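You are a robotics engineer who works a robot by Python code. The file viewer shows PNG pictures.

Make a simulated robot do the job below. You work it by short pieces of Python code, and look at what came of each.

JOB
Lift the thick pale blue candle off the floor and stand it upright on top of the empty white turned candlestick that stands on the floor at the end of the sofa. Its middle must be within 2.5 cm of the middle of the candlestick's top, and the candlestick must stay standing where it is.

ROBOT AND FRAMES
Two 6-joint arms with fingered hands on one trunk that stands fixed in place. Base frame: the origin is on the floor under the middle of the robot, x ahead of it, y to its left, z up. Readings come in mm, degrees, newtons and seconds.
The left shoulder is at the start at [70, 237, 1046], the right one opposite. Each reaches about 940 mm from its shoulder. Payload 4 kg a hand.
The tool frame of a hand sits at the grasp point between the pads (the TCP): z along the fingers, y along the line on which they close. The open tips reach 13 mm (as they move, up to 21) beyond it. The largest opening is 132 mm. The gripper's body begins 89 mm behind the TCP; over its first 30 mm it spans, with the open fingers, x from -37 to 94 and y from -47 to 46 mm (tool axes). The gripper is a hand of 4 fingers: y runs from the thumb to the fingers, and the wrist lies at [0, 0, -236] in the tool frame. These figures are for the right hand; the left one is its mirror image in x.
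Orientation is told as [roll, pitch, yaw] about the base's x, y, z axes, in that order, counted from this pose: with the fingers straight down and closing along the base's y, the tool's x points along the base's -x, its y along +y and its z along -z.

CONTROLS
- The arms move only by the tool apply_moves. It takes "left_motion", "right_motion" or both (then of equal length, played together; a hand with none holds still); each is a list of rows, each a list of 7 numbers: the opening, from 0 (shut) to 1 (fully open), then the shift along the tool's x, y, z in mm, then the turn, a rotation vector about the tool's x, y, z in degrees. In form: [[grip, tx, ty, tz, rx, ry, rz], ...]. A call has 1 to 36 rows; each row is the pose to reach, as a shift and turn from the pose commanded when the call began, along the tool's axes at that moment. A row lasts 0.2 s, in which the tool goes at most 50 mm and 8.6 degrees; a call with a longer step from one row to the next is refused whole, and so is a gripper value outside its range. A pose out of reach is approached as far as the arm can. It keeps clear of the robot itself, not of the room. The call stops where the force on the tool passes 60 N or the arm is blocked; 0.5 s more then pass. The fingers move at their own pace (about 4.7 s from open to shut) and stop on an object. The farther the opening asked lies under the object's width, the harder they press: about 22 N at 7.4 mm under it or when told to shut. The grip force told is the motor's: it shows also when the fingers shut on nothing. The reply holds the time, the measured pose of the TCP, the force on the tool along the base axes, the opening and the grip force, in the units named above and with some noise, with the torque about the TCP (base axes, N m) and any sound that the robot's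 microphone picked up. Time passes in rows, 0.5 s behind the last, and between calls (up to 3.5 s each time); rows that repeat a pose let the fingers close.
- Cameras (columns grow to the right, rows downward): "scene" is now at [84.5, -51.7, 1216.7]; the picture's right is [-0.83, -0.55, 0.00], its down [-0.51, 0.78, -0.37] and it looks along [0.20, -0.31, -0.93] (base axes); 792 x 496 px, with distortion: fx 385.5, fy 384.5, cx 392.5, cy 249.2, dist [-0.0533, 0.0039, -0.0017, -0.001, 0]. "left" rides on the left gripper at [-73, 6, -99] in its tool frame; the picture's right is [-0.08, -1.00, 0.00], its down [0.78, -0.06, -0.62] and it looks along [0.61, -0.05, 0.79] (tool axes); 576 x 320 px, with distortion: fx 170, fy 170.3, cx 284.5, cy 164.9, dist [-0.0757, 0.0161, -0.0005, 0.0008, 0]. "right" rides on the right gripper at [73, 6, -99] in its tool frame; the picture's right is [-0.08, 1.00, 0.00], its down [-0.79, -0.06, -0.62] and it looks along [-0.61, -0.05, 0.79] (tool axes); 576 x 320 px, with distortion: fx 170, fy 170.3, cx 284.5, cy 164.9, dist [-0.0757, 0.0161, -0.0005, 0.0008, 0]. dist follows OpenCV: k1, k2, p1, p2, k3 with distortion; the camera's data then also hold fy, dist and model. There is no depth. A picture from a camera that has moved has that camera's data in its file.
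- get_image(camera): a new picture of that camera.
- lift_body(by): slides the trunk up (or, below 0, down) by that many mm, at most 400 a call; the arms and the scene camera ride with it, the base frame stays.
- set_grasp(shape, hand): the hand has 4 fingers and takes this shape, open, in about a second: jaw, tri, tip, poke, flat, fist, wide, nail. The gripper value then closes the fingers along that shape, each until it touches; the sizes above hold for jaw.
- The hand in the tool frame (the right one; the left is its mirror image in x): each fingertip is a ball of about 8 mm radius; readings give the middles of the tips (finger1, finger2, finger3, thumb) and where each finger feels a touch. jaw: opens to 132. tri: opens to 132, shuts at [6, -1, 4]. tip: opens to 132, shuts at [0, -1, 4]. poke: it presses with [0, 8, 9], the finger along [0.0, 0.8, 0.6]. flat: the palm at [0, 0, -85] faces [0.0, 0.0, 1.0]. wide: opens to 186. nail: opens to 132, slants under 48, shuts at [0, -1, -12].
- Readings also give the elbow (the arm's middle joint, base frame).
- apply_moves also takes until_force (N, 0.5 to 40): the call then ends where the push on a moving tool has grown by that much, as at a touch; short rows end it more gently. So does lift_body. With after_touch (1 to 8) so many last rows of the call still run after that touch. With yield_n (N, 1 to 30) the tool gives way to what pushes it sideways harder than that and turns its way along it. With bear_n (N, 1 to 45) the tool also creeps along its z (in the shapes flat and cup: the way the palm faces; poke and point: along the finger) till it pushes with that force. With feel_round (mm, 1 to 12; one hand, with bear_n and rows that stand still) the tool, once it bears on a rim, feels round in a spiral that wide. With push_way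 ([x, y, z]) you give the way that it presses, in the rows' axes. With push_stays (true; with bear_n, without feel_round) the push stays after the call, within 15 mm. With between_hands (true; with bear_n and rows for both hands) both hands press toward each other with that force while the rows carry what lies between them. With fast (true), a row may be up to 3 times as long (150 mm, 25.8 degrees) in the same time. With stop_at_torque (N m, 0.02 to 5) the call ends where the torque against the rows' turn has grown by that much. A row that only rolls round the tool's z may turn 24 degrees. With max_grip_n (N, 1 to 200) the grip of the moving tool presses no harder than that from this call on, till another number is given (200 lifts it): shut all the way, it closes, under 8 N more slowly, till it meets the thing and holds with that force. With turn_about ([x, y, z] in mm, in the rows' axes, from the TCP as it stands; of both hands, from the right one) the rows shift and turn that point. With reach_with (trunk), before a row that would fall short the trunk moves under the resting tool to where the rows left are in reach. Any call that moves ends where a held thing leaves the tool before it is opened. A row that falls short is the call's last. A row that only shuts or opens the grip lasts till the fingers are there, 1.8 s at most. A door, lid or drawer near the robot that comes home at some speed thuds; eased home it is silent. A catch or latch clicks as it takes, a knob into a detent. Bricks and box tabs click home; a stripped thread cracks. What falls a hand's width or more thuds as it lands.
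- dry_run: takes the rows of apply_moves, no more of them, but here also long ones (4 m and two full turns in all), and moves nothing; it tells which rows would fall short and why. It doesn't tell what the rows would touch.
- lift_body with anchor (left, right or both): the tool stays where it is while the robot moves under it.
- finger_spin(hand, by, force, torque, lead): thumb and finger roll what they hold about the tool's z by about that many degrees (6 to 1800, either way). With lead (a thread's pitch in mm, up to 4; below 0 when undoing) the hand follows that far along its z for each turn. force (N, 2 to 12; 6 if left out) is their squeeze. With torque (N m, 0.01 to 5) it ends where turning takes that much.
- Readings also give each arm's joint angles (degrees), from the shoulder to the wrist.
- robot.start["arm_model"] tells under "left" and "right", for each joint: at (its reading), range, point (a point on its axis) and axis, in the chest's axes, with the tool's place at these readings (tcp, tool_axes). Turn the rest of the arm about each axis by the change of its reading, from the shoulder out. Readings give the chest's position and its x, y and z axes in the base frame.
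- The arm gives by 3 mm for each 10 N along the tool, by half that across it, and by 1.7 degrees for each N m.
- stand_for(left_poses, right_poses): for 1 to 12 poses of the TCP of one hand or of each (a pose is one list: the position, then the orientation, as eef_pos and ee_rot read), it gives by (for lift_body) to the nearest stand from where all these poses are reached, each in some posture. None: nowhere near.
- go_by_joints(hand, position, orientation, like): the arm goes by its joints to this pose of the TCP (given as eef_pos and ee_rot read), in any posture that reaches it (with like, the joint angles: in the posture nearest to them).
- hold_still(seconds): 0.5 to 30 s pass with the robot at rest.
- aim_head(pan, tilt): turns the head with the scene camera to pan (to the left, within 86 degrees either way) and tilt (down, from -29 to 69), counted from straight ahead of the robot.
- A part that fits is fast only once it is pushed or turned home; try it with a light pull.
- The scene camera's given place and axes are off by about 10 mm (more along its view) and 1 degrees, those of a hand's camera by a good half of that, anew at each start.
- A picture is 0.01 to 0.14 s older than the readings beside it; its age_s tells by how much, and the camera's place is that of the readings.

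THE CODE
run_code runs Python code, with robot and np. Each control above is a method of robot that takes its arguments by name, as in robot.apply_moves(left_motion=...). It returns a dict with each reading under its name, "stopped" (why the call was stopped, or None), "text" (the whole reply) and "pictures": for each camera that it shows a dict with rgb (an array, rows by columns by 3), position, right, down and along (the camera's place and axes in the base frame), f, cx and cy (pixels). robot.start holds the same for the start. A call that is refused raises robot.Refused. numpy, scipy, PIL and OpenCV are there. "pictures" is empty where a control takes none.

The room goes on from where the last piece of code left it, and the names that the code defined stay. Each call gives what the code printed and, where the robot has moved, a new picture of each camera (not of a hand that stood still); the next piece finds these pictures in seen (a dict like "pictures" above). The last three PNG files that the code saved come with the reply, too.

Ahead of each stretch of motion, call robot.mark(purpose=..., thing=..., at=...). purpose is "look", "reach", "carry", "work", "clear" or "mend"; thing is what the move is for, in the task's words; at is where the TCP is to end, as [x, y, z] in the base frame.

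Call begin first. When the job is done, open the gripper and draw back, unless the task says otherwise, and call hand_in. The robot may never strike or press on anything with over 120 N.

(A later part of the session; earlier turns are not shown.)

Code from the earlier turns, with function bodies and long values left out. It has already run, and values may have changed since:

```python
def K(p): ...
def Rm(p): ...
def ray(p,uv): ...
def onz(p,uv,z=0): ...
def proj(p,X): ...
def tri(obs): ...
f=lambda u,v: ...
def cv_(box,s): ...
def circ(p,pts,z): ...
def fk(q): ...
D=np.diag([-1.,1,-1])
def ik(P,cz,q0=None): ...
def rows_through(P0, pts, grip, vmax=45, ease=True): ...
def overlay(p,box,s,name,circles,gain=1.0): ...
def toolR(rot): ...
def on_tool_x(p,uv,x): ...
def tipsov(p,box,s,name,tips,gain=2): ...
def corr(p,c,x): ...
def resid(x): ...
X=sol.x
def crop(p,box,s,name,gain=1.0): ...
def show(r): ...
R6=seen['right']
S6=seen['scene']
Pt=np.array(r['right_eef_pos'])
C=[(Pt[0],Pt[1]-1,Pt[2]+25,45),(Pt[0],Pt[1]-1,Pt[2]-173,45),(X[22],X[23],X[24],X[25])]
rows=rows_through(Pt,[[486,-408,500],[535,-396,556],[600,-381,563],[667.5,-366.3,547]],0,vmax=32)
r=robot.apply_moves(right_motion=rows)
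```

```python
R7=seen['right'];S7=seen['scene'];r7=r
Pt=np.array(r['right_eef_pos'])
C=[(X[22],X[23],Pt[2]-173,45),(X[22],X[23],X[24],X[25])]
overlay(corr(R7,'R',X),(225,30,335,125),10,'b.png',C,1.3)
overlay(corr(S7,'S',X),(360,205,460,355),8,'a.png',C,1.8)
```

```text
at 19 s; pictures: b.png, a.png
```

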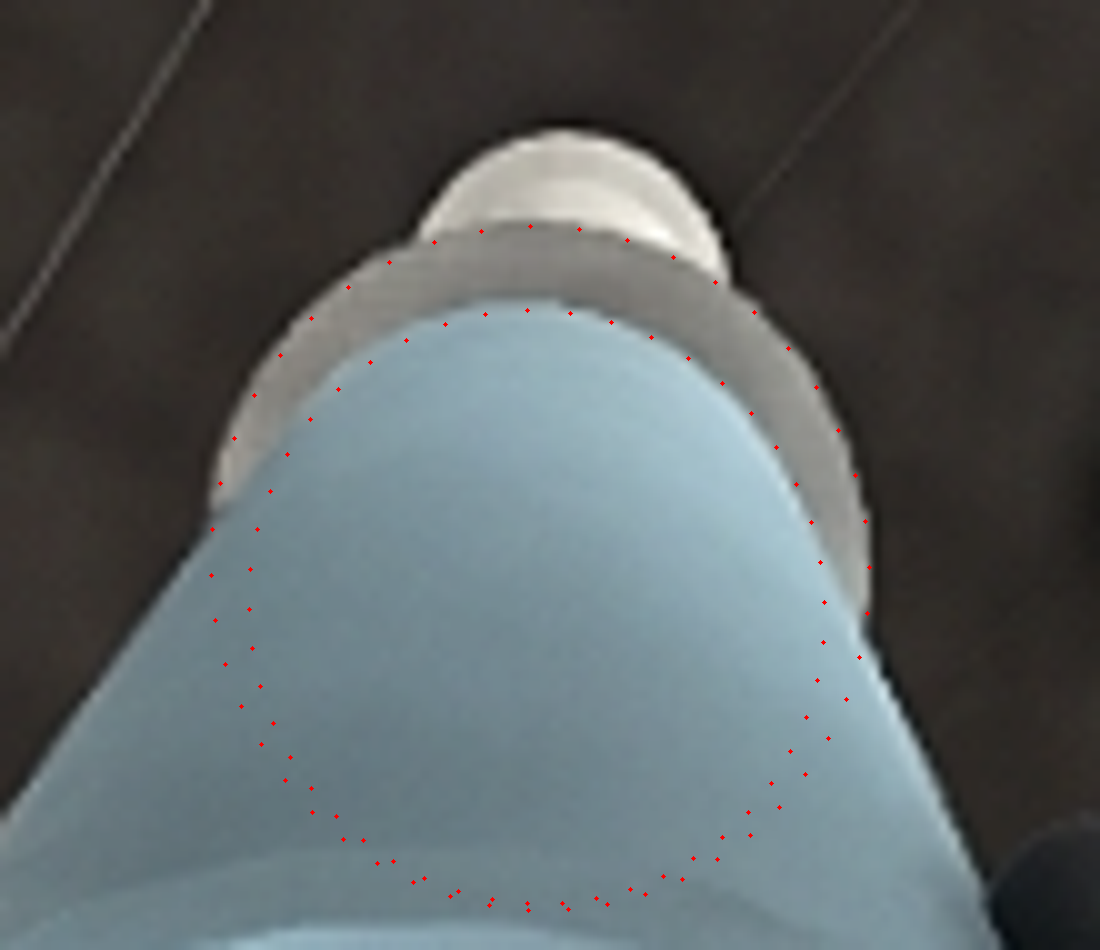

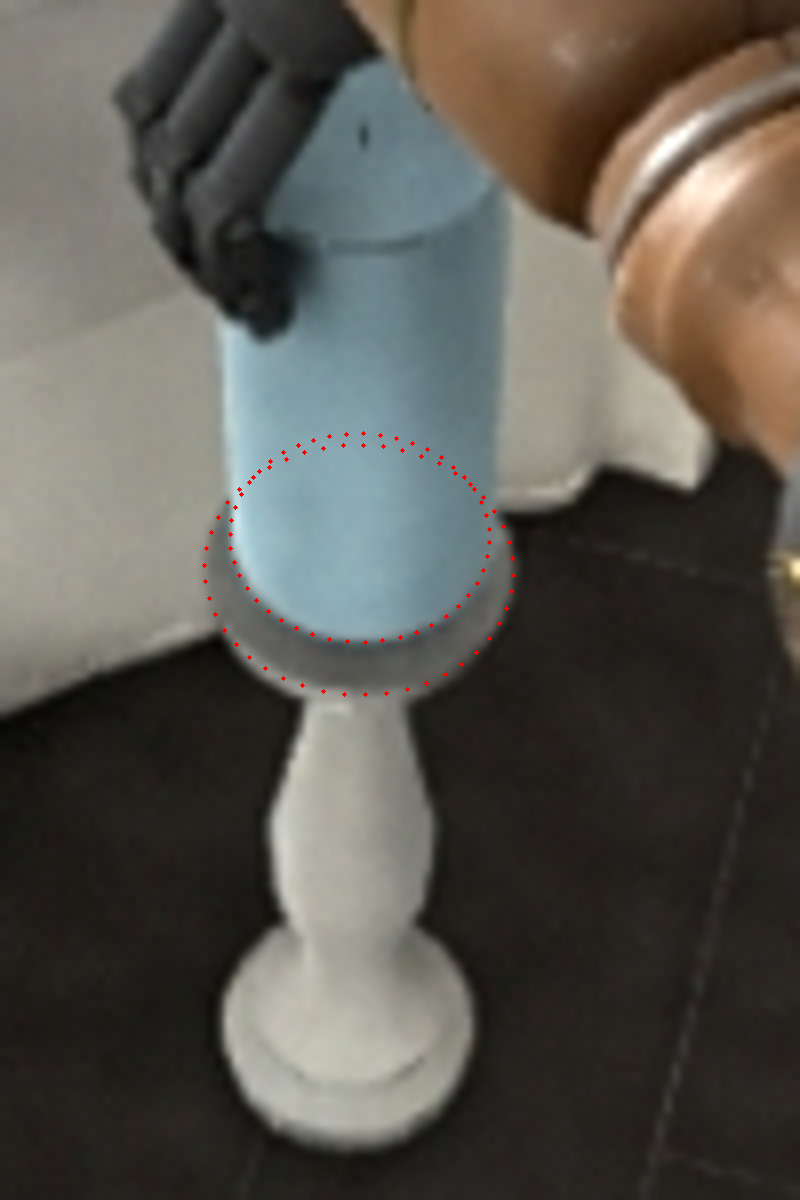

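```python
robot.mark(purpose="carry",thing="thick pale blue candle",at=[667,-365,530])
zs=[4,8,12,14.5,16.5,18,19.5,21,22.5,24,25.5,27]
r=robot.apply_moves(right_motion=[[0,-0.5*min(1,z/12),0.7*min(1,z/12),z,0,0,0] for z in zs],until_force=8);show(r)
```

```text
time_s: 20.8
right_eef_pos: [666.2, -365.0, 534.0]
right_ee_rot: [0.1, 0.2, 0.1]
right_force: [-1.3, -0.4, -6.9]
right_wrist_torque: [0.1, -0.06, -0.01]
right_opening: 77.2
right_grip_force: 22.4
right_shape: jaw
right_fingertips: [[22.7, 44.0, 5.1], [0.1, 48.8, 5.4], [-22.7, 43.0, 4.6], [-0.1, -51.9, 3.8]]
right_touch: [[20.4, 39.4, 5.4], [0.9, 44.1, 5.1], [-20.4, 39.4, 4.4], [-1.0, -45.5, 3.1]]
right_joint angles: [42.4, 12.0, 0.0, 46.0, 9.0, -89.1, -98.3]
right_elbow: [329.1, -309.6, 809.5]
right joints allow a turn about the tool's z of: [270.0, -70.0]
trunk travel left (down, up): [-528.0, 412.0]
chest position: [1.2, -0.5, 1044.4]
chest axes: [[1.0, 0.0001, -0.0009], [-0.0001, 1.0, 0.0004], [0.0009, -0.0004, 1.0]]
head pan, tilt: [-28.1, 50.1]
stopped in row 9 (right hand): the force on the tool changed by as much as was asked; the commanded pose now lies on the row's line, as far along as the tool got
at 21 s; pictures: scene, right
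```

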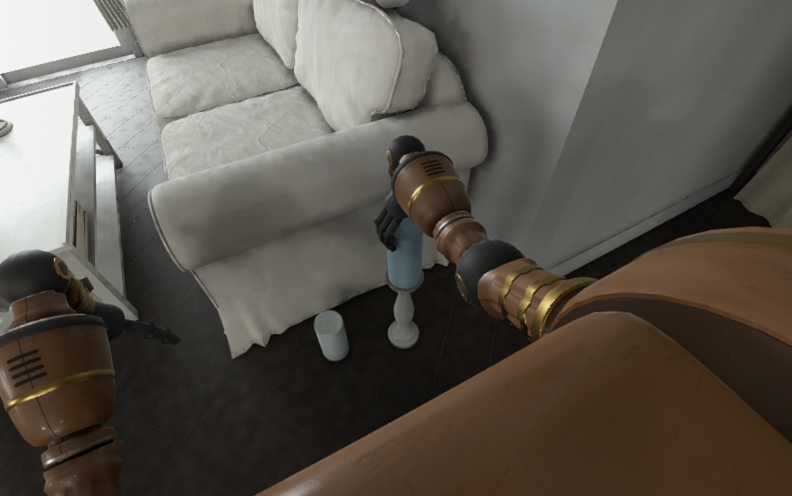

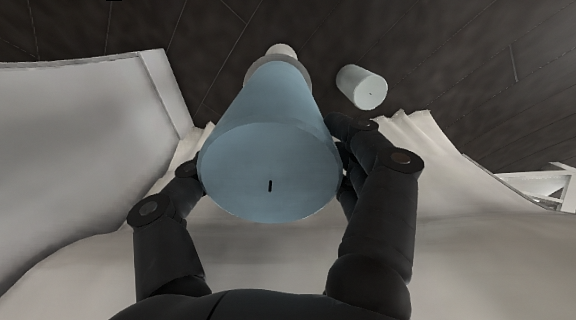

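```python
r=robot.apply_moves(right_motion=[[0,0,0,1.9,0,0,0]]);print(r['right_eef_pos'],r['right_force'],r['right_wrist_torque'])
if r['right_force'][2]>-4.5 and np.hypot(*r['right_force'][:2])<3:
    robot.mark(purpose="clear",thing="thick pale blue candle",at=[666,-365,533])
    r=robot.apply_moves(right_motion=[[1,0,0,0,0,0,0]]);show(r)
```

```text
[666.6, -365.1, 533.8] [-0.6, 0.4, -4.0] [0.21, 0.01, 0.0]
time_s: 24.4
right_eef_pos: [666.5, -365.2, 532.6]
right_ee_rot: [0.1, 0.2, 0.1]
right_force: [-0.5, -0.1, -0.4]
right_mean force: [-0.21, -0.06, -1.2]
right_wrist_torque: [0.02, 0.01, -0.01]
right_opening: 131.4
right_grip_force: 0.1
right_shape: jaw
right_fingertips: [[22.8, 74.7, 5.3], [0.6, 73.6, 5.2], [-22.8, 73.0, 4.9], [-0.4, -76.4, 3.1]]
right_joint angles: [42.6, 12.0, 0.0, 45.5, 9.0, -88.8, -98.4]
right_elbow: [328.0, -311.1, 807.6]
right joints allow a turn about the tool's z of: [270.0, -70.0]
trunk travel left (down, up): [-528.0, 412.0]
chest position: [0.7, -0.2, 1044.5]
chest axes: [[1.0, 0.0001, -0.0004], [-0.0001, 1.0, 0.0], [0.0004, 0.0, 1.0]]
head pan, tilt: [-28.1, 50.1]
at 24 s; pictures: scene, right
```

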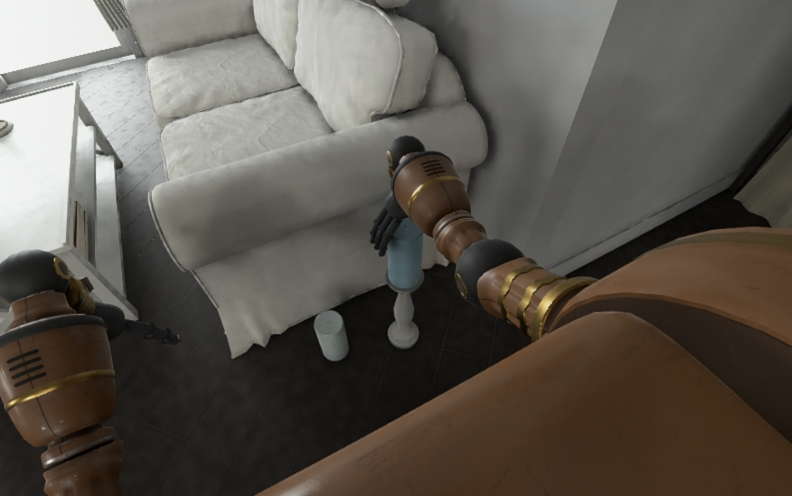

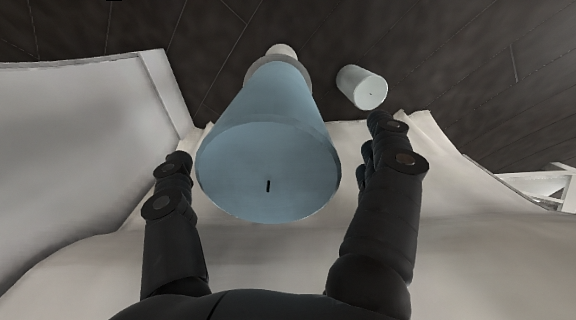

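```python
R8=seen['right']
Pt=np.array(r['right_eef_pos'])
rows=rows_through(Pt,[[Pt[0],Pt[1],595],[630,-388,625],[545,-450,620]],1,vmax=40)
d=robot.dry_run(right_motion=rows)['text'];print(d)
if 'every row is in reach' in d:
    robot.mark(purpose="clear",thing="thick pale blue candle",at=[545,-450,620])
    r=robot.apply_moves(right_motion=rows);show(r)
```

```text
every row is in reach
right fingertips at the last pose, as now bent (base frame): [[523.0, -376.0, 612.0], [546.0, -376.0, 612.0], [569.0, -376.0, 612.0], [546.0, -526.0, 613.0]]
time_s: 26.4
right_eef_pos: [544.7, -450.0, 617.3]
right_ee_rot: [0.2, -0.1, 0.0]
right_force: [-0.2, 0.2, -0.5]
right_wrist_torque: [0.05, -0.02, 0.02]
right_opening: 131.4
right_grip_force: 0.0
right_shape: jaw
right_fingertips: [[22.8, 74.7, 5.3], [0.6, 73.6, 5.2], [-22.8, 73.0, 4.9], [-0.4, -76.4, 3.1]]
right_joint angles: [21.8, 31.2, 0.0, 85.9, 30.6, -108.3, -92.2]
right_elbow: [212.5, -423.8, 772.1]
right joints allow a turn about the tool's z of: [260.0, -80.0]
trunk travel left (down, up): [-528.0, 412.0]
chest position: [0.8, -0.4, 1044.6]
chest axes: [[1.0, -0.0001, -0.0002], [0.0001, 1.0, 0.0002], [0.0002, -0.0002, 1.0]]
head pan, tilt: [-28.1, 50.1]
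at 26 s; pictures: scene, right
```

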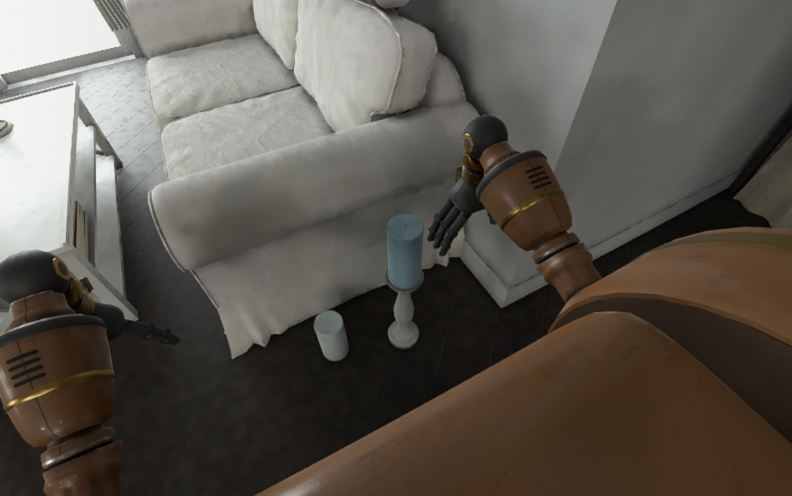

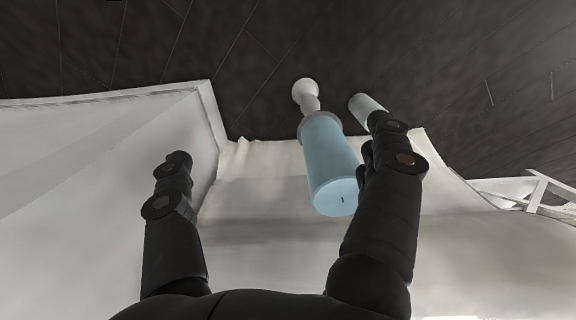

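```python
R9=corr(seen['right'],'R',X);S9=corr(seen['scene'],'S',X)
C=[(X[22],X[23],360,45),(X[22],X[23],558,45),(X[22],X[23],X[24],X[25]),(X[22],X[23],8,56)]
overlay(R9,(270,65,390,230),7,'b.png',C,1.2)
overlay(S9,(360,205,460,355),8,'a.png',C,1.8)
w,e=tri([(R9,(343,200)),(S9,(405,226)),(corr(R8,'R',X),(268,186))]);print(w,e,np.linalg.norm(w[:2]-X[22:24]))
```

```text
[ 666.69182526 -365.47125442  559.83399806] [np.float64(0.3384181317944347), np.float64(0.4496270689829917), np.float64(0.4520661482760832)] 1.6498251395676196
at 26 s; pictures: b.png, a.png
```

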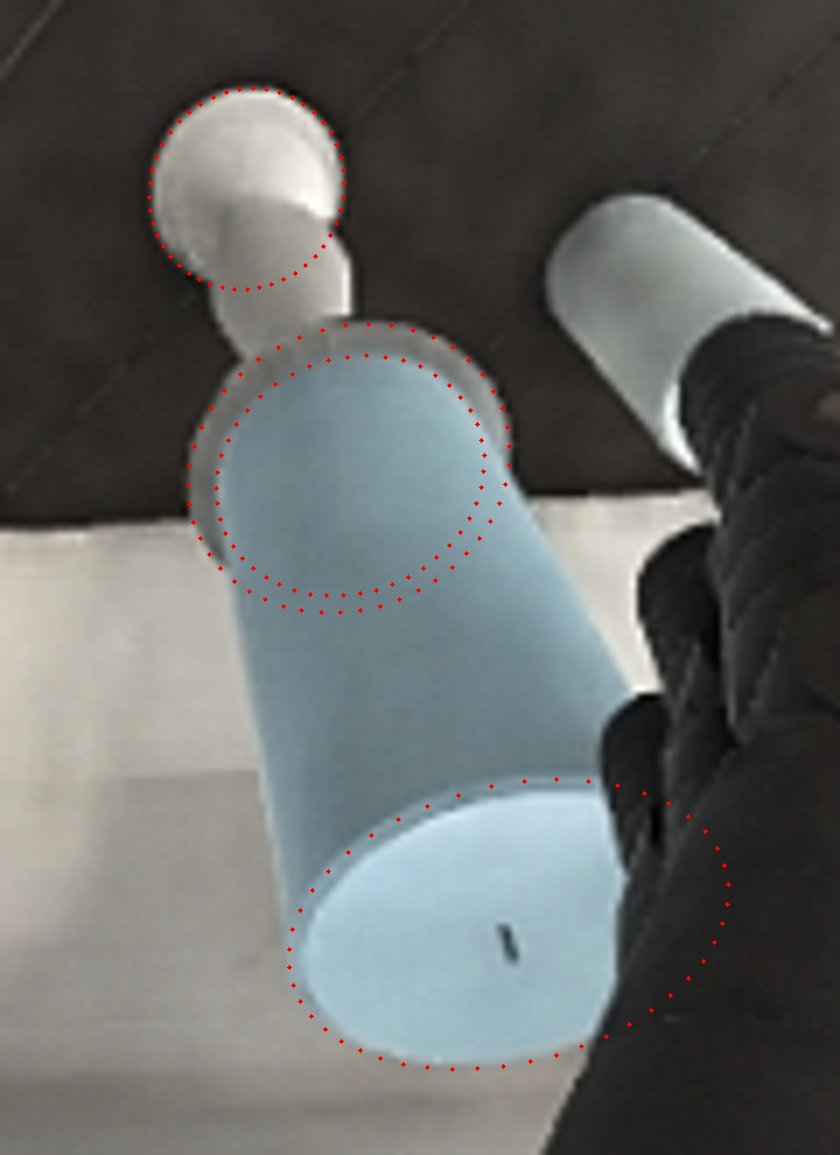

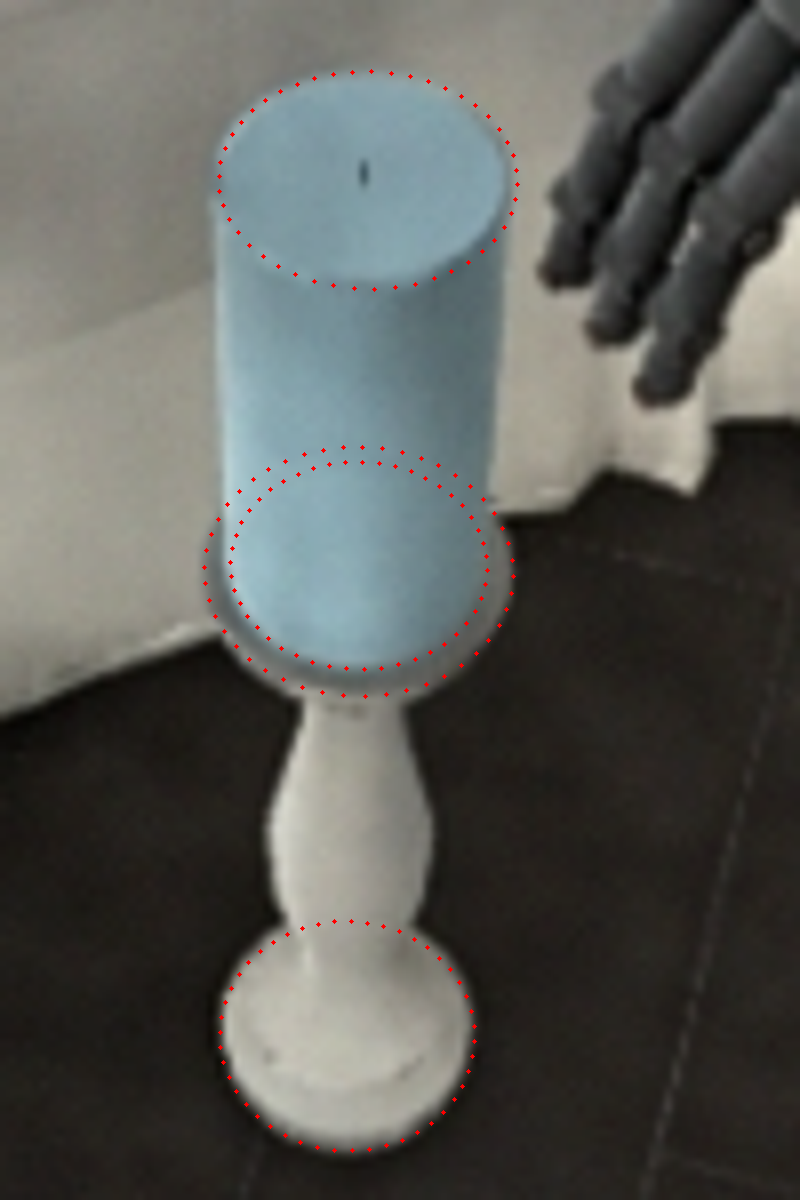

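Request:
hand_in()

```text
Handed in.
```

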